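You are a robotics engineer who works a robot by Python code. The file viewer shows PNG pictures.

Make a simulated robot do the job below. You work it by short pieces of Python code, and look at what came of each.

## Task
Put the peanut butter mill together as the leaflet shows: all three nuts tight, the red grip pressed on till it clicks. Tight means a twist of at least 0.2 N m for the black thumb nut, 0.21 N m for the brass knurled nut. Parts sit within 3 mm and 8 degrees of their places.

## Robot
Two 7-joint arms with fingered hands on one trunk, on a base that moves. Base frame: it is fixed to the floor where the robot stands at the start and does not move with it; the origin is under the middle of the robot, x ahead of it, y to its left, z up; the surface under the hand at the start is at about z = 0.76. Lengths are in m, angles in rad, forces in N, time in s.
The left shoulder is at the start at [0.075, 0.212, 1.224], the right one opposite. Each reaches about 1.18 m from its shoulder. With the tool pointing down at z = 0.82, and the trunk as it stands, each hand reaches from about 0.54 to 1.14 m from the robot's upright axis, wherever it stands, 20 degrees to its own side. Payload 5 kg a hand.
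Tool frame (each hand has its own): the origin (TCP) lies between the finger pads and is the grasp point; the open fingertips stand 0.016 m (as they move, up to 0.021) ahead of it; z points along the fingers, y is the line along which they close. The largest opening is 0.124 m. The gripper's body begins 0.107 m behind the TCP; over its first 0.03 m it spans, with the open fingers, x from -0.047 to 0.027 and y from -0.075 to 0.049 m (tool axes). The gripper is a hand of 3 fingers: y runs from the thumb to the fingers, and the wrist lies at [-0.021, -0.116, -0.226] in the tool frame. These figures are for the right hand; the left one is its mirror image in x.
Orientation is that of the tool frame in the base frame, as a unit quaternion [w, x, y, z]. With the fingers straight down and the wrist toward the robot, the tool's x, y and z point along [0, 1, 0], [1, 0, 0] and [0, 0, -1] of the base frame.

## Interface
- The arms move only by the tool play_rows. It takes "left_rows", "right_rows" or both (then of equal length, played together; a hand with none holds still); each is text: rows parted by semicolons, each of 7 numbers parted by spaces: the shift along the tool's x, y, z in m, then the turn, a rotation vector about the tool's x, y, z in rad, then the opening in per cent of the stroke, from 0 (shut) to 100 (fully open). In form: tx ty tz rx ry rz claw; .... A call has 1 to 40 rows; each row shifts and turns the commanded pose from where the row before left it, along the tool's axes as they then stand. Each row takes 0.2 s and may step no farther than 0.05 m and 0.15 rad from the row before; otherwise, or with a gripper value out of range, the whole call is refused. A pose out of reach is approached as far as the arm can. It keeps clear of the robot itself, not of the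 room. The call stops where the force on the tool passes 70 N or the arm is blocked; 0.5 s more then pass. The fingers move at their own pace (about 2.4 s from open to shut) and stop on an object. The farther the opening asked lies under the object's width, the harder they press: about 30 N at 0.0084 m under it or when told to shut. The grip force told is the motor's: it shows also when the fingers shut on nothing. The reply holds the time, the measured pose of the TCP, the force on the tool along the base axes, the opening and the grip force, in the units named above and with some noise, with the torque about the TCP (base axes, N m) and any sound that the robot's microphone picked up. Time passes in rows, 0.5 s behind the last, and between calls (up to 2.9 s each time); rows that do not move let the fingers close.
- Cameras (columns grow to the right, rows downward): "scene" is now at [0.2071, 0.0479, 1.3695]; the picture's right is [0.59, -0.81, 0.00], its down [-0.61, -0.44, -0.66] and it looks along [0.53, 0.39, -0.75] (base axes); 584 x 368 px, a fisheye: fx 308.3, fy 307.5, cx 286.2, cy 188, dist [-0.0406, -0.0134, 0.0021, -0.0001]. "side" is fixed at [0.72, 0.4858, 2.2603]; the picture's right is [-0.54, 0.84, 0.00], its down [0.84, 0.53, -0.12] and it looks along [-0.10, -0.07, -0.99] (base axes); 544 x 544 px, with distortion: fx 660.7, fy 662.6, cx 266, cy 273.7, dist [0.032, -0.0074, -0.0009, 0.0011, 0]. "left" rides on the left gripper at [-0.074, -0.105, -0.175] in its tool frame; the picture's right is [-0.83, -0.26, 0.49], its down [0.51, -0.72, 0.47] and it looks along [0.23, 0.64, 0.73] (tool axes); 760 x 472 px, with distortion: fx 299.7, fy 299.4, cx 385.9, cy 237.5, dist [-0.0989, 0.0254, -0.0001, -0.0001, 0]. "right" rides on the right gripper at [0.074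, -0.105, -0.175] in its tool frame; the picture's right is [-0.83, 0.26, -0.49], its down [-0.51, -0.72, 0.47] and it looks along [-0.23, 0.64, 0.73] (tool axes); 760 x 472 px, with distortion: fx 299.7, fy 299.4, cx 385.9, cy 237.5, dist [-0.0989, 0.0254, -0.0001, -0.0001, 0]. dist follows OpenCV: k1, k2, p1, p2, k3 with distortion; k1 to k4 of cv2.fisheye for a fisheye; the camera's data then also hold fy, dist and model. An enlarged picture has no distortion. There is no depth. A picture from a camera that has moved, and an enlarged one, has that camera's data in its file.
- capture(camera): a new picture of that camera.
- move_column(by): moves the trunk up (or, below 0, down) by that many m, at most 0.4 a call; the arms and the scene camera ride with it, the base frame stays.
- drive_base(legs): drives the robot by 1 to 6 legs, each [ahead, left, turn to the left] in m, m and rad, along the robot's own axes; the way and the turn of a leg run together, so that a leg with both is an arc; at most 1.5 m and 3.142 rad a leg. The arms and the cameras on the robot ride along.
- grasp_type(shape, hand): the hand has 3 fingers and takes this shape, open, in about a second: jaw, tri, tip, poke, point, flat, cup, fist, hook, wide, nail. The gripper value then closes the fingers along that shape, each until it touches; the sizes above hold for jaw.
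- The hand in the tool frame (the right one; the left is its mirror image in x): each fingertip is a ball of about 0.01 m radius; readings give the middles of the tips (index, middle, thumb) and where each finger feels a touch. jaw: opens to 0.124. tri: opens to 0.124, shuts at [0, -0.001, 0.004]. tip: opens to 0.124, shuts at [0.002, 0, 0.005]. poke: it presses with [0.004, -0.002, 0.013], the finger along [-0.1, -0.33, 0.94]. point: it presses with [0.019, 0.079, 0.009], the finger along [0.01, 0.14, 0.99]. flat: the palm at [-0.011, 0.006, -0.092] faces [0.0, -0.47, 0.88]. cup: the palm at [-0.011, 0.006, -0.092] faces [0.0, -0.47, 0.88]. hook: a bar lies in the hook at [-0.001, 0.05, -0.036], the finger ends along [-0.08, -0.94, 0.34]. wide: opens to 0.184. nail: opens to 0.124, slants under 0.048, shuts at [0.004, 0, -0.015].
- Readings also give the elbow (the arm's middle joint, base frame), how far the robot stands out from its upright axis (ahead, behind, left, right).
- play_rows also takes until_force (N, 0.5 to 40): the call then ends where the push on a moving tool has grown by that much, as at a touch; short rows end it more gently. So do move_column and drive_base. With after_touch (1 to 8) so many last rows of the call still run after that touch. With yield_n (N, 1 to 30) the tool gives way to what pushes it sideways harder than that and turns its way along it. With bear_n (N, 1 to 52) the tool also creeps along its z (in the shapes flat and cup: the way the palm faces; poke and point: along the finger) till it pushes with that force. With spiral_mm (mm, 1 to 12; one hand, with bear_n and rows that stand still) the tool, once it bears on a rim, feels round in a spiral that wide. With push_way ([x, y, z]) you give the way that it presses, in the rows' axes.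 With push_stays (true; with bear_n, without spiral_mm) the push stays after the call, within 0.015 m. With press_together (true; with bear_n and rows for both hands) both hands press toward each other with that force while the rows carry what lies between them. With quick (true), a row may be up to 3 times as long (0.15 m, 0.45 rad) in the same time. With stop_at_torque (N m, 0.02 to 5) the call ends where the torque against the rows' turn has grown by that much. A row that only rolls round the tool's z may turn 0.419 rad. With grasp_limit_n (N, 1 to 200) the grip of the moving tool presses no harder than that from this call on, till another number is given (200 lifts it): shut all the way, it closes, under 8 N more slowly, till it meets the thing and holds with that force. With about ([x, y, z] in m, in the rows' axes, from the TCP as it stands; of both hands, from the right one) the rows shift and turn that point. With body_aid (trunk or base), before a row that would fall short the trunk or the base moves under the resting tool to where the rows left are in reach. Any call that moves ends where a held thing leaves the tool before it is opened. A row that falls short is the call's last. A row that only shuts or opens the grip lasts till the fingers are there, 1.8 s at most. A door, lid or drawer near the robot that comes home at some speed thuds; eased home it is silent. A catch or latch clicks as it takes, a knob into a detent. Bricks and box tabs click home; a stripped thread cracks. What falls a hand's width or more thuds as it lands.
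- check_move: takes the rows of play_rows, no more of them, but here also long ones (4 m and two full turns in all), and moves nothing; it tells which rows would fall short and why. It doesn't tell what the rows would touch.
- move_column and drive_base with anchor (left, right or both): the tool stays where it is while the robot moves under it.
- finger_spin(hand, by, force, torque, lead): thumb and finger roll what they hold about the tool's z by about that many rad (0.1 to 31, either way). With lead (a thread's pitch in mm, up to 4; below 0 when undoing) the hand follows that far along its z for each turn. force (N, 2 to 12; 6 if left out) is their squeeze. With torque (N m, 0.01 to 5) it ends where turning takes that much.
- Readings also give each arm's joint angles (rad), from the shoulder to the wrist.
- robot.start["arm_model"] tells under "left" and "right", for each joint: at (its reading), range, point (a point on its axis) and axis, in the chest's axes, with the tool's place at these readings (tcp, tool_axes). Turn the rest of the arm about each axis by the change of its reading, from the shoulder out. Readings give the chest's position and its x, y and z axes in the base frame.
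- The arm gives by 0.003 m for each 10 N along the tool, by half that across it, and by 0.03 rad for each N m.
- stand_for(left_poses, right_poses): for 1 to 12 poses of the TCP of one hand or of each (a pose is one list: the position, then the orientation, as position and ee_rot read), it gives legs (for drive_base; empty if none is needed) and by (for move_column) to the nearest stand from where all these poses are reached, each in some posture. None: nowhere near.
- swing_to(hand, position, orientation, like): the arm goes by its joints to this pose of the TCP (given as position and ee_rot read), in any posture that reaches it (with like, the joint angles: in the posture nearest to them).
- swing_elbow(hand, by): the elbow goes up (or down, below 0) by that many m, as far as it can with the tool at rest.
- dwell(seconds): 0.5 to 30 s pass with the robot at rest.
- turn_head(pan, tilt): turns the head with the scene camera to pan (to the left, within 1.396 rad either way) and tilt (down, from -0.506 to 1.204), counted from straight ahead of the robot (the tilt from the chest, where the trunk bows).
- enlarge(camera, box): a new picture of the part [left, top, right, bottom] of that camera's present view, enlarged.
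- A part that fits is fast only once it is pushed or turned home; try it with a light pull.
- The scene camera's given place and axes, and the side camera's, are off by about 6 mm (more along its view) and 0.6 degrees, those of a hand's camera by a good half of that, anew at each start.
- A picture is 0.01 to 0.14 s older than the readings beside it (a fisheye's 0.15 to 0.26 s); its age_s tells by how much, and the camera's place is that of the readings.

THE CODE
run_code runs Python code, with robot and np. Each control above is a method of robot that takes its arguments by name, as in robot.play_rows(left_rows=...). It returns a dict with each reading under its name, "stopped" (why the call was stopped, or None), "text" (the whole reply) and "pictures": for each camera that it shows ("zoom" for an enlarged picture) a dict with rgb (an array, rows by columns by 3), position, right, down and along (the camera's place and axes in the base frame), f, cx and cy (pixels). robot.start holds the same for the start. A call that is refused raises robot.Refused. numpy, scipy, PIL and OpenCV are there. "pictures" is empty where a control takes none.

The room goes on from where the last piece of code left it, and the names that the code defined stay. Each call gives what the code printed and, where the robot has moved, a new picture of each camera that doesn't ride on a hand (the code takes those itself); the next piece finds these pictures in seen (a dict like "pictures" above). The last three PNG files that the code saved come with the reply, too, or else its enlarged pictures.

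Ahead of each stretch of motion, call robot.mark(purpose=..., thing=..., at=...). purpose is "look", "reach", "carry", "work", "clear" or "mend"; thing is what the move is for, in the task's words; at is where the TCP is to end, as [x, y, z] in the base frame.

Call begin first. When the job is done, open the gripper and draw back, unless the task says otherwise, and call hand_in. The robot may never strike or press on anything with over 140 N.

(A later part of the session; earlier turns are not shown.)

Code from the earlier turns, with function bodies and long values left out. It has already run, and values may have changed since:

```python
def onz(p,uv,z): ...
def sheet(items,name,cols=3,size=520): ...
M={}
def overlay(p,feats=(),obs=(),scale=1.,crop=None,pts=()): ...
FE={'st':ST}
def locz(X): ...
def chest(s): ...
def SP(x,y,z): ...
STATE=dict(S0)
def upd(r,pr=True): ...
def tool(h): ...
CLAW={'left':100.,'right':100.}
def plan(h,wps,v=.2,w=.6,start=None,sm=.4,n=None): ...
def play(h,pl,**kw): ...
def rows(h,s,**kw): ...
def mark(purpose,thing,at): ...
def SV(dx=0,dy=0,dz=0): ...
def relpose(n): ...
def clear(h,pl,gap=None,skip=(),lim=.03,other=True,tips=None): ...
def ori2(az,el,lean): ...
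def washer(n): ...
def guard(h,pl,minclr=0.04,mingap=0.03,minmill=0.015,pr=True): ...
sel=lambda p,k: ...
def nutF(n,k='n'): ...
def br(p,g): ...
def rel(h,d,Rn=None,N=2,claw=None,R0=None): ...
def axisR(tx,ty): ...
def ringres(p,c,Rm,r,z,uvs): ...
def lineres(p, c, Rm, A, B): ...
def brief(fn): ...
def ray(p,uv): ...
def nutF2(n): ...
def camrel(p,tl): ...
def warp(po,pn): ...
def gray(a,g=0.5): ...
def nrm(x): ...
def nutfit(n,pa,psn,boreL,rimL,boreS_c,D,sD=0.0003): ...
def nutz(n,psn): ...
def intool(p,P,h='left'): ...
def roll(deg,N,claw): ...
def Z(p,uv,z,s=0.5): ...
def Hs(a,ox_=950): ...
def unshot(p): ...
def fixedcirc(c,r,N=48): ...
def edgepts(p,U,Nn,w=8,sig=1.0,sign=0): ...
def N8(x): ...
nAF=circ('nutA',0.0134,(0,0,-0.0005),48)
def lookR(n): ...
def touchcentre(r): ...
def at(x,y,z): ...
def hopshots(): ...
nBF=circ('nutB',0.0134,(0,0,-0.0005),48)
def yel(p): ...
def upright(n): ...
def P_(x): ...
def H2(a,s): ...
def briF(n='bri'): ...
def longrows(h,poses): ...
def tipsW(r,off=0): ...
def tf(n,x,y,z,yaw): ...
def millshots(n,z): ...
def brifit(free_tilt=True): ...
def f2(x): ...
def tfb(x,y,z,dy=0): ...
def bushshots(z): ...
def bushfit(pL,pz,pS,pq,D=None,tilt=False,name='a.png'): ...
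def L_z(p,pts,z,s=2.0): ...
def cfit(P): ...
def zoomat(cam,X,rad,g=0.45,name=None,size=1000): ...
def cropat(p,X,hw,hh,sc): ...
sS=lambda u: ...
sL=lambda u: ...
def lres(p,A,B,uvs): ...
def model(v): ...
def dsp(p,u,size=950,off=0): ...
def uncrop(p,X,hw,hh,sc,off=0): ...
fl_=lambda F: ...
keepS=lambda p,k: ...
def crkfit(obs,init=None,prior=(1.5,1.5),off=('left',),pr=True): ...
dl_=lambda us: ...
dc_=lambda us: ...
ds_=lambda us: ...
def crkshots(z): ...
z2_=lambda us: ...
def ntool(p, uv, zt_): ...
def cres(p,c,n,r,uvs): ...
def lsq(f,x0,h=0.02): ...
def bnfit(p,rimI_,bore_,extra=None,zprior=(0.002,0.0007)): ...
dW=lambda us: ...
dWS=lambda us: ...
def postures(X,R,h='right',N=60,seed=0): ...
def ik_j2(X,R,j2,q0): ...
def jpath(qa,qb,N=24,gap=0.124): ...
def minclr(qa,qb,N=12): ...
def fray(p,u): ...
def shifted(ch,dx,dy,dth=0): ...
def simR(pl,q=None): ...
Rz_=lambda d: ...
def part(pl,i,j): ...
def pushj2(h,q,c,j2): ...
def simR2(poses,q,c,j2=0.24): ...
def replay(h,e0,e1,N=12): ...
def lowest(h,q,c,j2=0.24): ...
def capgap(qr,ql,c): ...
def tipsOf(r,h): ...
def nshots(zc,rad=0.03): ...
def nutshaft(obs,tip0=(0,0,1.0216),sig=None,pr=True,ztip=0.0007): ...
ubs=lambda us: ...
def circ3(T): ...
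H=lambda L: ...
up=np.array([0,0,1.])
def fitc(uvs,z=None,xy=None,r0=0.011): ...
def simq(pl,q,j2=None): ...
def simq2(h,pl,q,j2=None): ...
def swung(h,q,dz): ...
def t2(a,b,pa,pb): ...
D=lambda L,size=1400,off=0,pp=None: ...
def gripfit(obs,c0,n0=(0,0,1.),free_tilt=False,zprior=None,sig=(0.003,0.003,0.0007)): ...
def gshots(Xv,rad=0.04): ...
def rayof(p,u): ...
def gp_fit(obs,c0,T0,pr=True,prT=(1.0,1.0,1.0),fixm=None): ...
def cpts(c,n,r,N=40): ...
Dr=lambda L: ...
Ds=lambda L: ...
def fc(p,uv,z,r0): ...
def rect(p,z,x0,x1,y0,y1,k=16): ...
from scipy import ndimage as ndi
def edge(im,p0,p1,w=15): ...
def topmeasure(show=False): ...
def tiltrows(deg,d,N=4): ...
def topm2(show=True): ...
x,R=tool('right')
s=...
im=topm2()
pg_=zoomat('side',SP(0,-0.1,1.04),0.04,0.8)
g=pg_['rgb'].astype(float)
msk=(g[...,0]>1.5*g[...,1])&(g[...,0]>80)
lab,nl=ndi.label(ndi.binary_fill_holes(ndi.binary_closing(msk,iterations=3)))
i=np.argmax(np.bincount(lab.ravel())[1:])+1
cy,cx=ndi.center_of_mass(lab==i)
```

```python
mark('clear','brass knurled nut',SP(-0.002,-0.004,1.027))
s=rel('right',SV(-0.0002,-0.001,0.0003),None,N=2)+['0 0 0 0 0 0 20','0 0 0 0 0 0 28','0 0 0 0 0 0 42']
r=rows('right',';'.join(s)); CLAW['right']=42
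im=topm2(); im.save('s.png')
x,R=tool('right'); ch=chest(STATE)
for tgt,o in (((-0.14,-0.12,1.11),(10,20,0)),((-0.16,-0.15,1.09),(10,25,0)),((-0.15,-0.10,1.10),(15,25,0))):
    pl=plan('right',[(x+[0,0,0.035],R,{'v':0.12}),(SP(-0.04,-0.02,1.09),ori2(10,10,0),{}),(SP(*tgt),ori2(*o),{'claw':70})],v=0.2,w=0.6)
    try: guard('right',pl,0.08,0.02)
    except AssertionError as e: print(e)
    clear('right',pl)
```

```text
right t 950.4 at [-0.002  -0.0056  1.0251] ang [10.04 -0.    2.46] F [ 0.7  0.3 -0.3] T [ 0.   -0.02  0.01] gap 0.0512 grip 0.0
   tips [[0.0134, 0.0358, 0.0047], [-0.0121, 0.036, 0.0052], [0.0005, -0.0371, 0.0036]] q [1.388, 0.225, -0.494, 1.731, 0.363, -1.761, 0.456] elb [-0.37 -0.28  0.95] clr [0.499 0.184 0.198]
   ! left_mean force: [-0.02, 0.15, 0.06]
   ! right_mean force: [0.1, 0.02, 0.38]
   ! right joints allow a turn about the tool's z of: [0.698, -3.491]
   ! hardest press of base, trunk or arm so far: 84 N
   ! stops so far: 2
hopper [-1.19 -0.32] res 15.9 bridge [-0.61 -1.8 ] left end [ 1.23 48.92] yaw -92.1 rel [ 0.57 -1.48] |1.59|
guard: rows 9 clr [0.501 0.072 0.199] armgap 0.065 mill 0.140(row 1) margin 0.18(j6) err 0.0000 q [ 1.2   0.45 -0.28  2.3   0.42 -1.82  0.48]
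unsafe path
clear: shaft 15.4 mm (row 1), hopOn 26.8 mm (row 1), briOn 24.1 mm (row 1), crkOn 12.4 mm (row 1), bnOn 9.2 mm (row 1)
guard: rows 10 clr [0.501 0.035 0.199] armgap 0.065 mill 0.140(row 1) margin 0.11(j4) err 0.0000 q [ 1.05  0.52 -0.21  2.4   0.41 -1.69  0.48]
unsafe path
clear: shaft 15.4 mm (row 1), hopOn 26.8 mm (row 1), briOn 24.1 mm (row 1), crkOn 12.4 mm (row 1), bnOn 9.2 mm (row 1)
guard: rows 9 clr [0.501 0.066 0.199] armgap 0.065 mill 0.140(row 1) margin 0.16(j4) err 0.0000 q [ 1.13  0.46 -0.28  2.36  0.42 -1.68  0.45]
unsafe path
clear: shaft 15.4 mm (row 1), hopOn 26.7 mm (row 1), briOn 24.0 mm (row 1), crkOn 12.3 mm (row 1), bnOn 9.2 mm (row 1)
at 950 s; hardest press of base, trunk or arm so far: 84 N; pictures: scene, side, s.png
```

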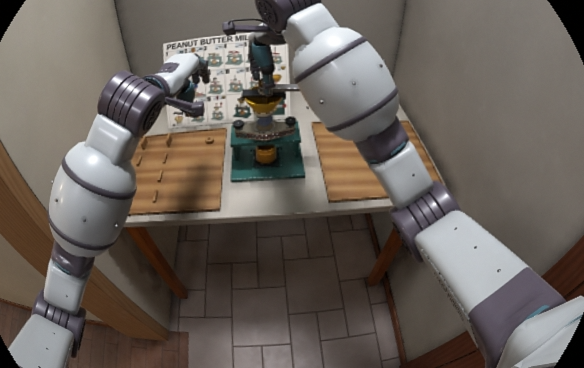

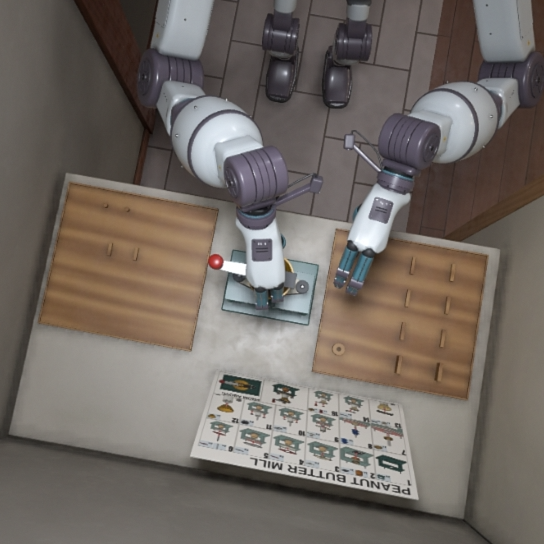

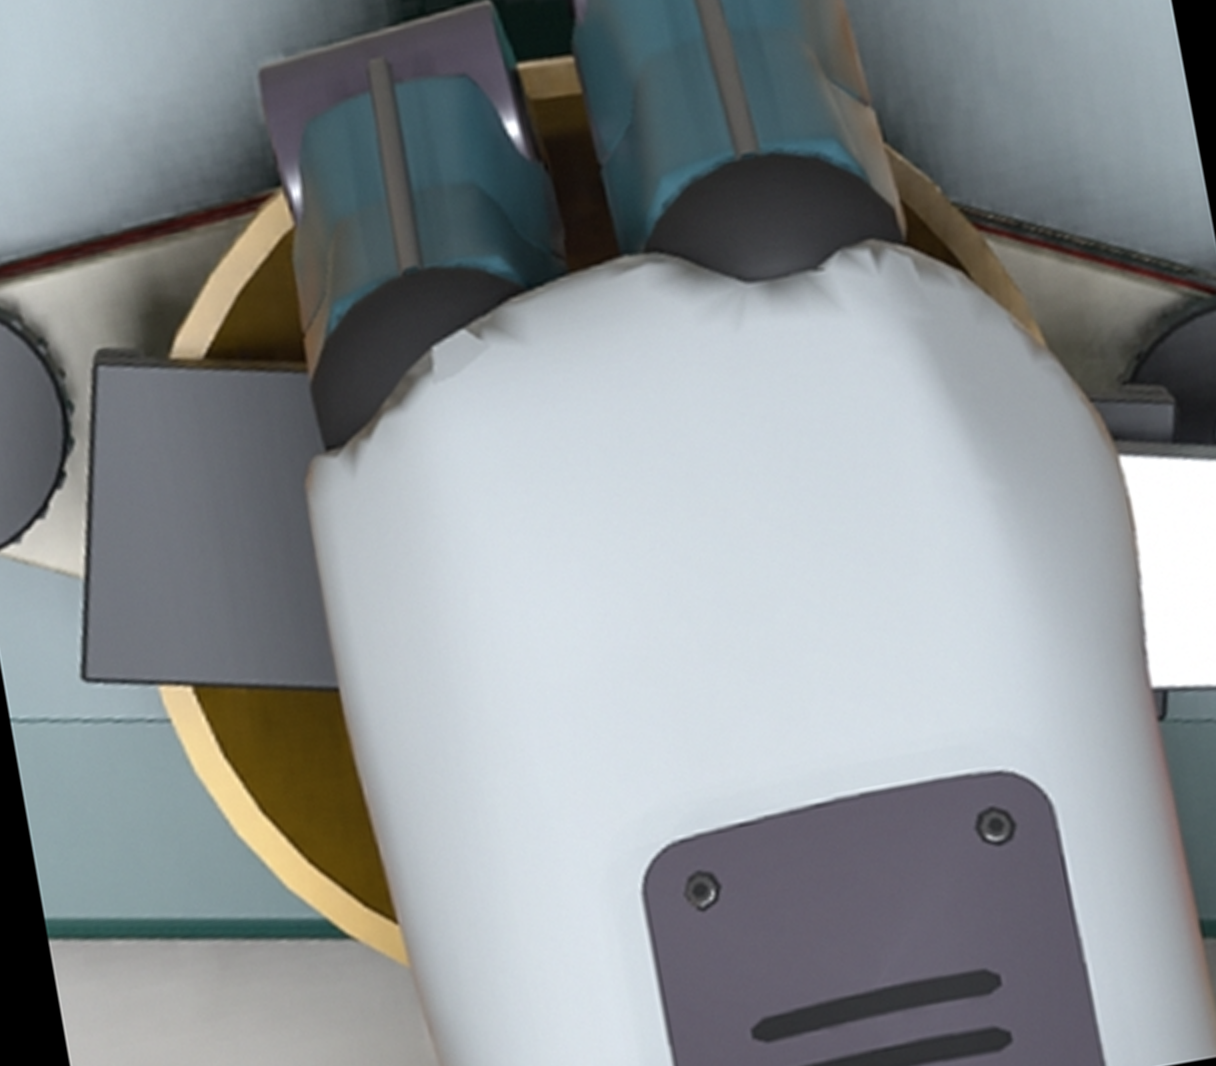

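```python
for tgt,o in (((-0.09,-0.04,1.13),(10,18,0)),((-0.10,-0.03,1.14),(12,18,0)),((-0.08,-0.04,1.16),(12,22,0))):
    pl=plan('right',[(x+[0,0,0.035],ori2(10,4,0),{'v':0.12}),(SP(*tgt),ori2(*o),{'claw':70})],v=0.2,w=0.6)
    try: guard('right',pl,0.10,0.02)
    except AssertionError as e: print(e)
    clear('right',pl)
```

```text
guard: rows 7 clr [0.501 0.141 0.199] armgap 0.065 mill 0.140(row 1) margin 0.17(j6) err 0.0000 q [ 1.36  0.31 -0.43  2.12  0.33 -1.84  0.51]
clear: shaft 15.4 mm (row 1), hopOn 26.6 mm (row 1), briOn 24.1 mm (row 1), crkOn 12.4 mm (row 1), bnOn 9.2 mm (row 1)
guard: rows 7 clr [0.501 0.147 0.199] armgap 0.065 mill 0.140(row 1) margin 0.15(j6) err 0.0000 q [ 1.37  0.3  -0.43  2.14  0.36 -1.86  0.5 ]
clear: shaft 15.6 mm (row 1), hopOn 27.1 mm (row 1), briOn 24.6 mm (row 1), crkOn 12.8 mm (row 1), bnOn 9.2 mm (row 1)
guard: rows 7 clr [0.501 0.139 0.199] armgap 0.065 mill 0.140(row 1) margin 0.21(j6) err 0.0000 q [ 1.38  0.32 -0.41  2.12  0.35 -1.79  0.48]
clear: shaft 15.6 mm (row 1), hopOn 27.1 mm (row 1), briOn 24.6 mm (row 1), crkOn 12.8 mm (row 1), bnOn 9.2 mm (row 1)
at 950 s; hardest press of base, trunk or arm so far: 84 N; pictures: none, as the robot has not moved
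```

```python
tgt=SP(-0.10,-0.04,1.15)
pl=plan('right',[(x+[0,0,0.035],ori2(10,4,0),{'v':0.12}),(tgt,ori2(12,22,0),{'claw':70})],v=0.2,w=0.6)
guard('right',pl,0.10,0.02)
mark('clear','peanut butter mill',tgt)
r=play('right',pl)
r=upd(robot.dwell(seconds=3),False); print([l for l in r['text'].split('\n') if 'heard' in l])
topmeasure()
fin=[zoomat('scene',SP(0,-0.02,0.92),0.17,0.55),zoomat('side',SP(0,-0.02,0.98),0.13,0.8),zoomat('left',SP(0,-0.03,0.95),0.14,0.5),zoomat('right',SP(0,-0.03,0.97),0.1,0.5)]
sheet(fin,'s.png',2,950)
```

```text
guard: rows 7 clr [0.501 0.135 0.199] armgap 0.065 mill 0.140(row 1) margin 0.20(j6) err 0.0000 q [ 1.35  0.32 -0.41  2.17  0.34 -1.81  0.49]
right t 952.2 at [-0.103  -0.0386  1.1522] ang [11.67 -0.19 22.31] F [0.4 0.4 0.1] T [ 0.02 -0.02 -0.01] gap 0.0844 grip 0.0
   tips [[0.0125, 0.0533, 0.0044], [-0.0122, 0.0529, 0.0055], [-0.0007, -0.0544, 0.0032]] q [1.351, 0.319, -0.415, 2.185, 0.333, -1.812, 0.506] elb [-0.38 -0.32  0.94] clr [0.55  0.137 0.205]
   ! right joints allow a turn about the tool's z of: [0.349, -4.014]
   ! hardest press of base, trunk or arm so far: 84 N
   ! stops so far: 2
[]
hopper [-1.16 -0.3 ] r 41.6 bridge [-0.6 -1.8] yaw -92.1 rel [ 0.56 -1.51] |1.61| shaft tip [-1.42 -4.25]
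at 955 s; hardest press of base, trunk or arm so far: 84 N; pictures: scene, side, s.png
```

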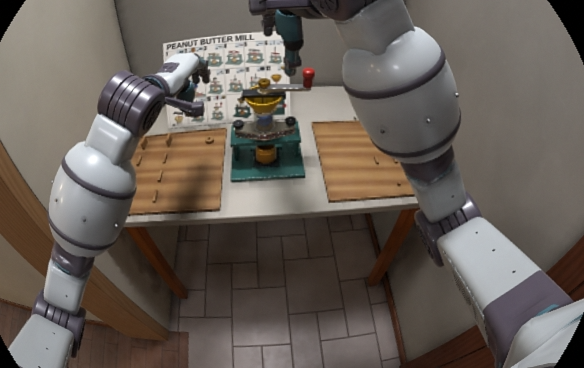

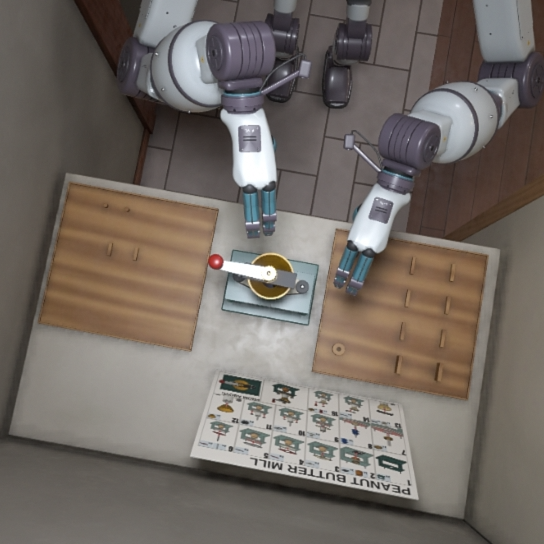

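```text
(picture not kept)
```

```python
fin2=[zoomat('scene',SP(0,0,0.785),0.06,0.45),zoomat('right',SP(0,0,0.91),0.045,0.45),zoomat('side',SP(0,0.28,0.77),0.2,0.8),zoomat('side',SP(0,-0.28,0.77),0.2,0.8)]
for n_ in ('dr','jar'): relpose(n_)
sheet(fin2,'s.png',2,950)
```

```text
dr at [-0.     -0.0008  0.7869] yaw 0.15 top leans (x,y) deg [0. 0.]
jar at [0.1124 0.2315 0.8134] yaw -21.48 top leans (x,y) deg [-1.35 -3.4 ]
at 955 s; hardest press of base, trunk or arm so far: 84 N; pictures: s.png
```

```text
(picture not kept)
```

```python
p=zoomat('scene',SP(0,0,0.80),0.04,0.45); pr2=zoomat('left',SP(0,0,0.80),0.05,0.45)
try: relpose('jarT')
except Exception as e: print(e)
print({k:round(v,4) for k,v in M.items() if k.startswith('jar') or k.startswith('dr.')})
pts=cpts(SP(0,0,0.7869),up,0.031,48)
sheet([overlay(p,FE['dr']+[nAF,nBF],pts=cpts(SP(0,0,0.828),up,0.0215,40)),overlay(pr2,FE['dr'],pts=cpts(SP(0,0,0.828),up,0.0215,40))],'s.png',2,950)
```

```text
'jarT.x'
{'jar.x': np.float64(0.6096), 'jar.y': np.float64(0.6704), 'jar.z': np.float64(0.8134), 'jar.ro': np.float64(0.0249), 'jar.ri': np.float64(0.0219), 'dr.x': np.float64(0.597), 'dr.y': np.float64(0.4127), 'dr.z': 0.7869, 'dr.a': np.float64(0.4047), 'dr.ro': np.float64(0.0329), 'dr.ri': np.float64(0.0296), 'dr.h': np.float64(0.0344), 'dr.zb': np.float64(-0.008), 'jar.rb': np.float64(0.0233), 'dr.rx': 0.0, 'dr.ry': 0.0, 'jar.a': np.float64(0.0272), 'jar.rx': np.float64(0.0638), 'jar.ry': np.float64(-0.0003), 'jar.zb': -0.0482}
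Traceback (most recent call last):
  File "code494", line 6, in <module>
    sheet([overlay(p,FE['dr']+[nAF,nBF],pts=cpts(SP(0,0,0.828),up,0.0215,40)),overlay(pr2,FE['dr'],pts=cpts(SP(0,0,0.828),up,0.0215,40))],'s.png',2,950)
                     ~~~~~~~~^~~~~~~~~~
TypeError: unsupported operand type(s) for +: 'dict' and 'list'
at 955 s; hardest press of base, trunk or arm so far: 84 N; pictures: 6375_zoom.png, 6379_zoom.png
```

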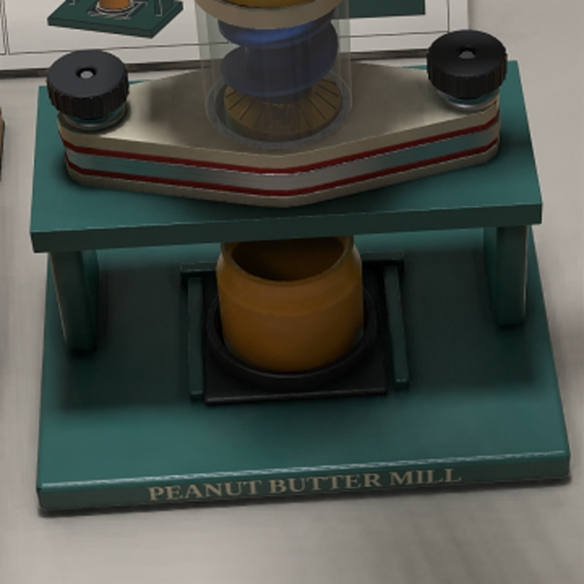

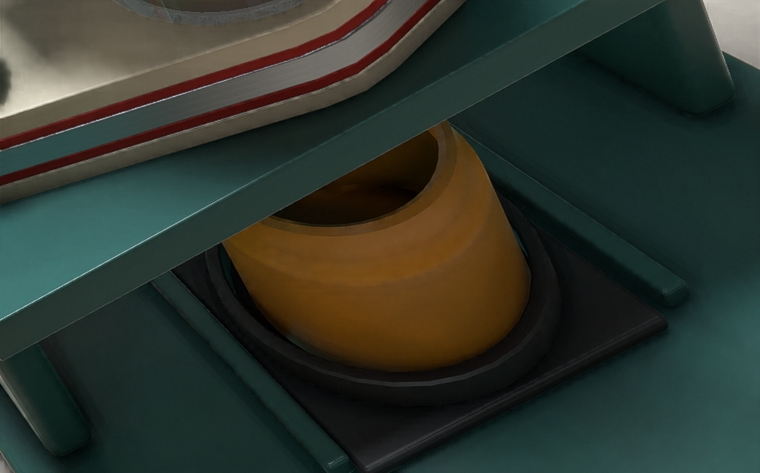

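```python
F_=list(FE['dr'].values())
pts=cpts(SP(0,0,0.8272),up,0.0219,40)+cpts(SP(0,0,0.8272),up,0.0249,40)
sheet([overlay(p,F_+[nAF,nBF],pts=pts),overlay(pr2,F_,pts=pts)],'s.png',2,950)
```

```text
at 955 s; hardest press of base, trunk or arm so far: 84 N; pictures: s.png
```

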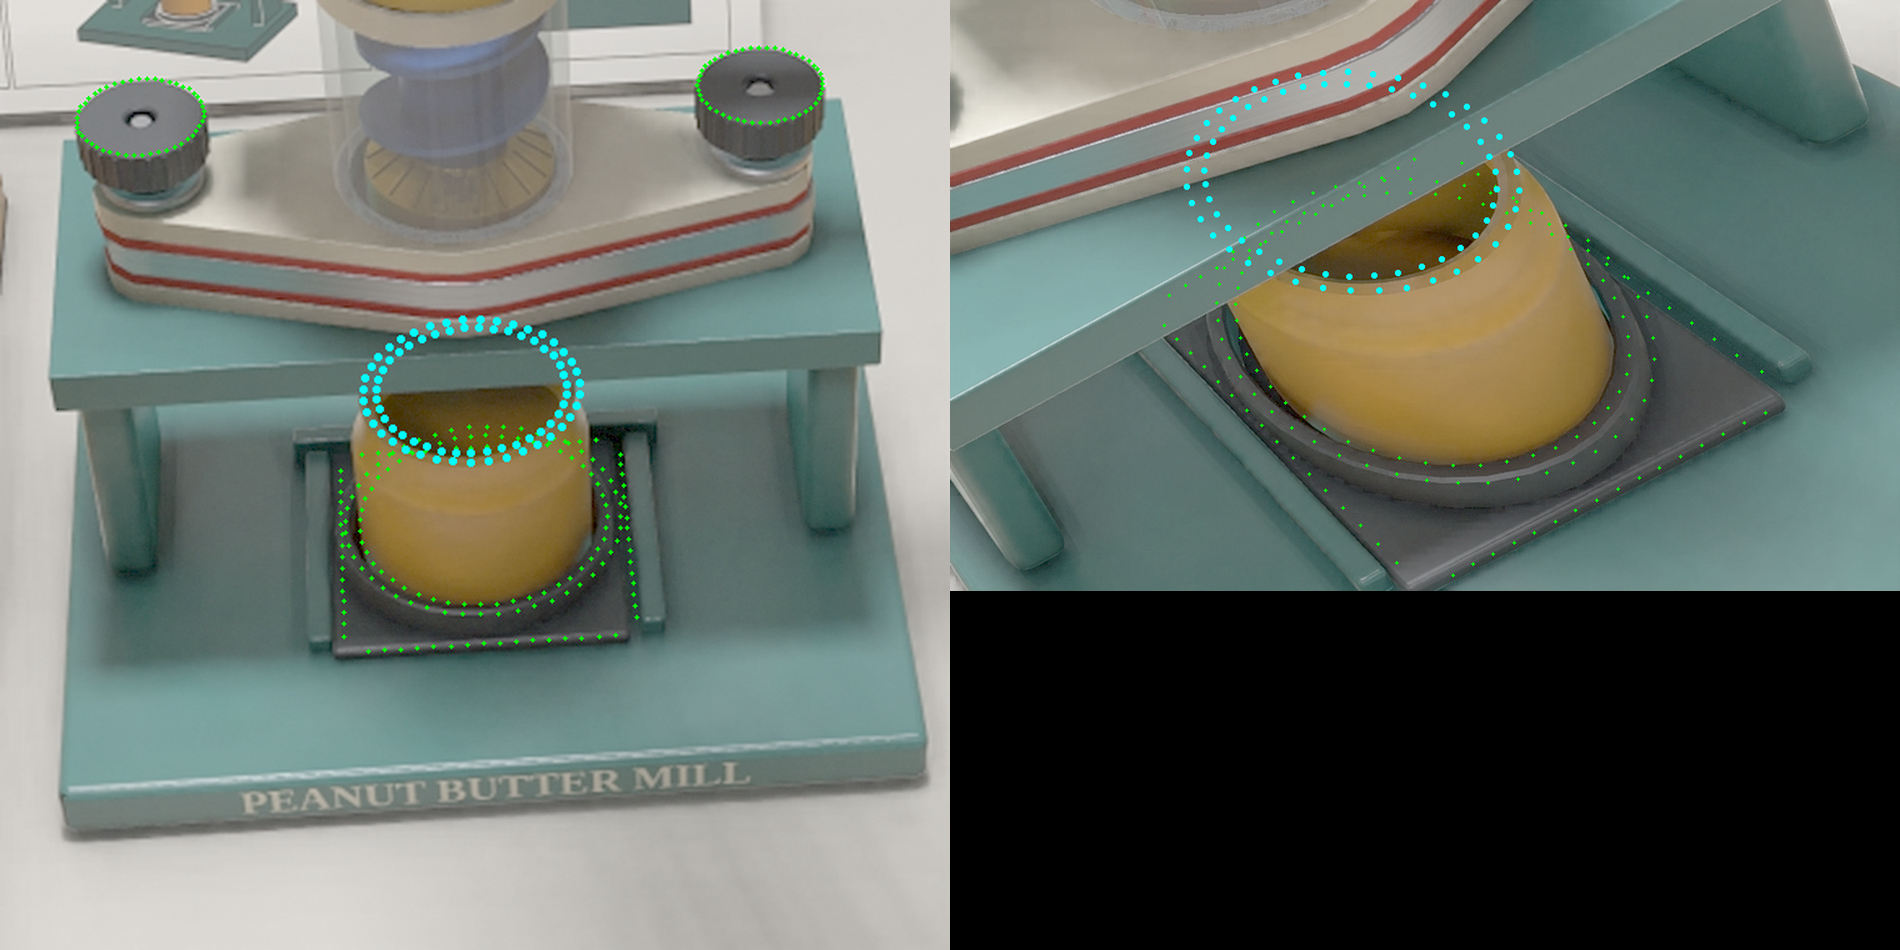

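Request:
hand_in()

```text
Handed in.
```

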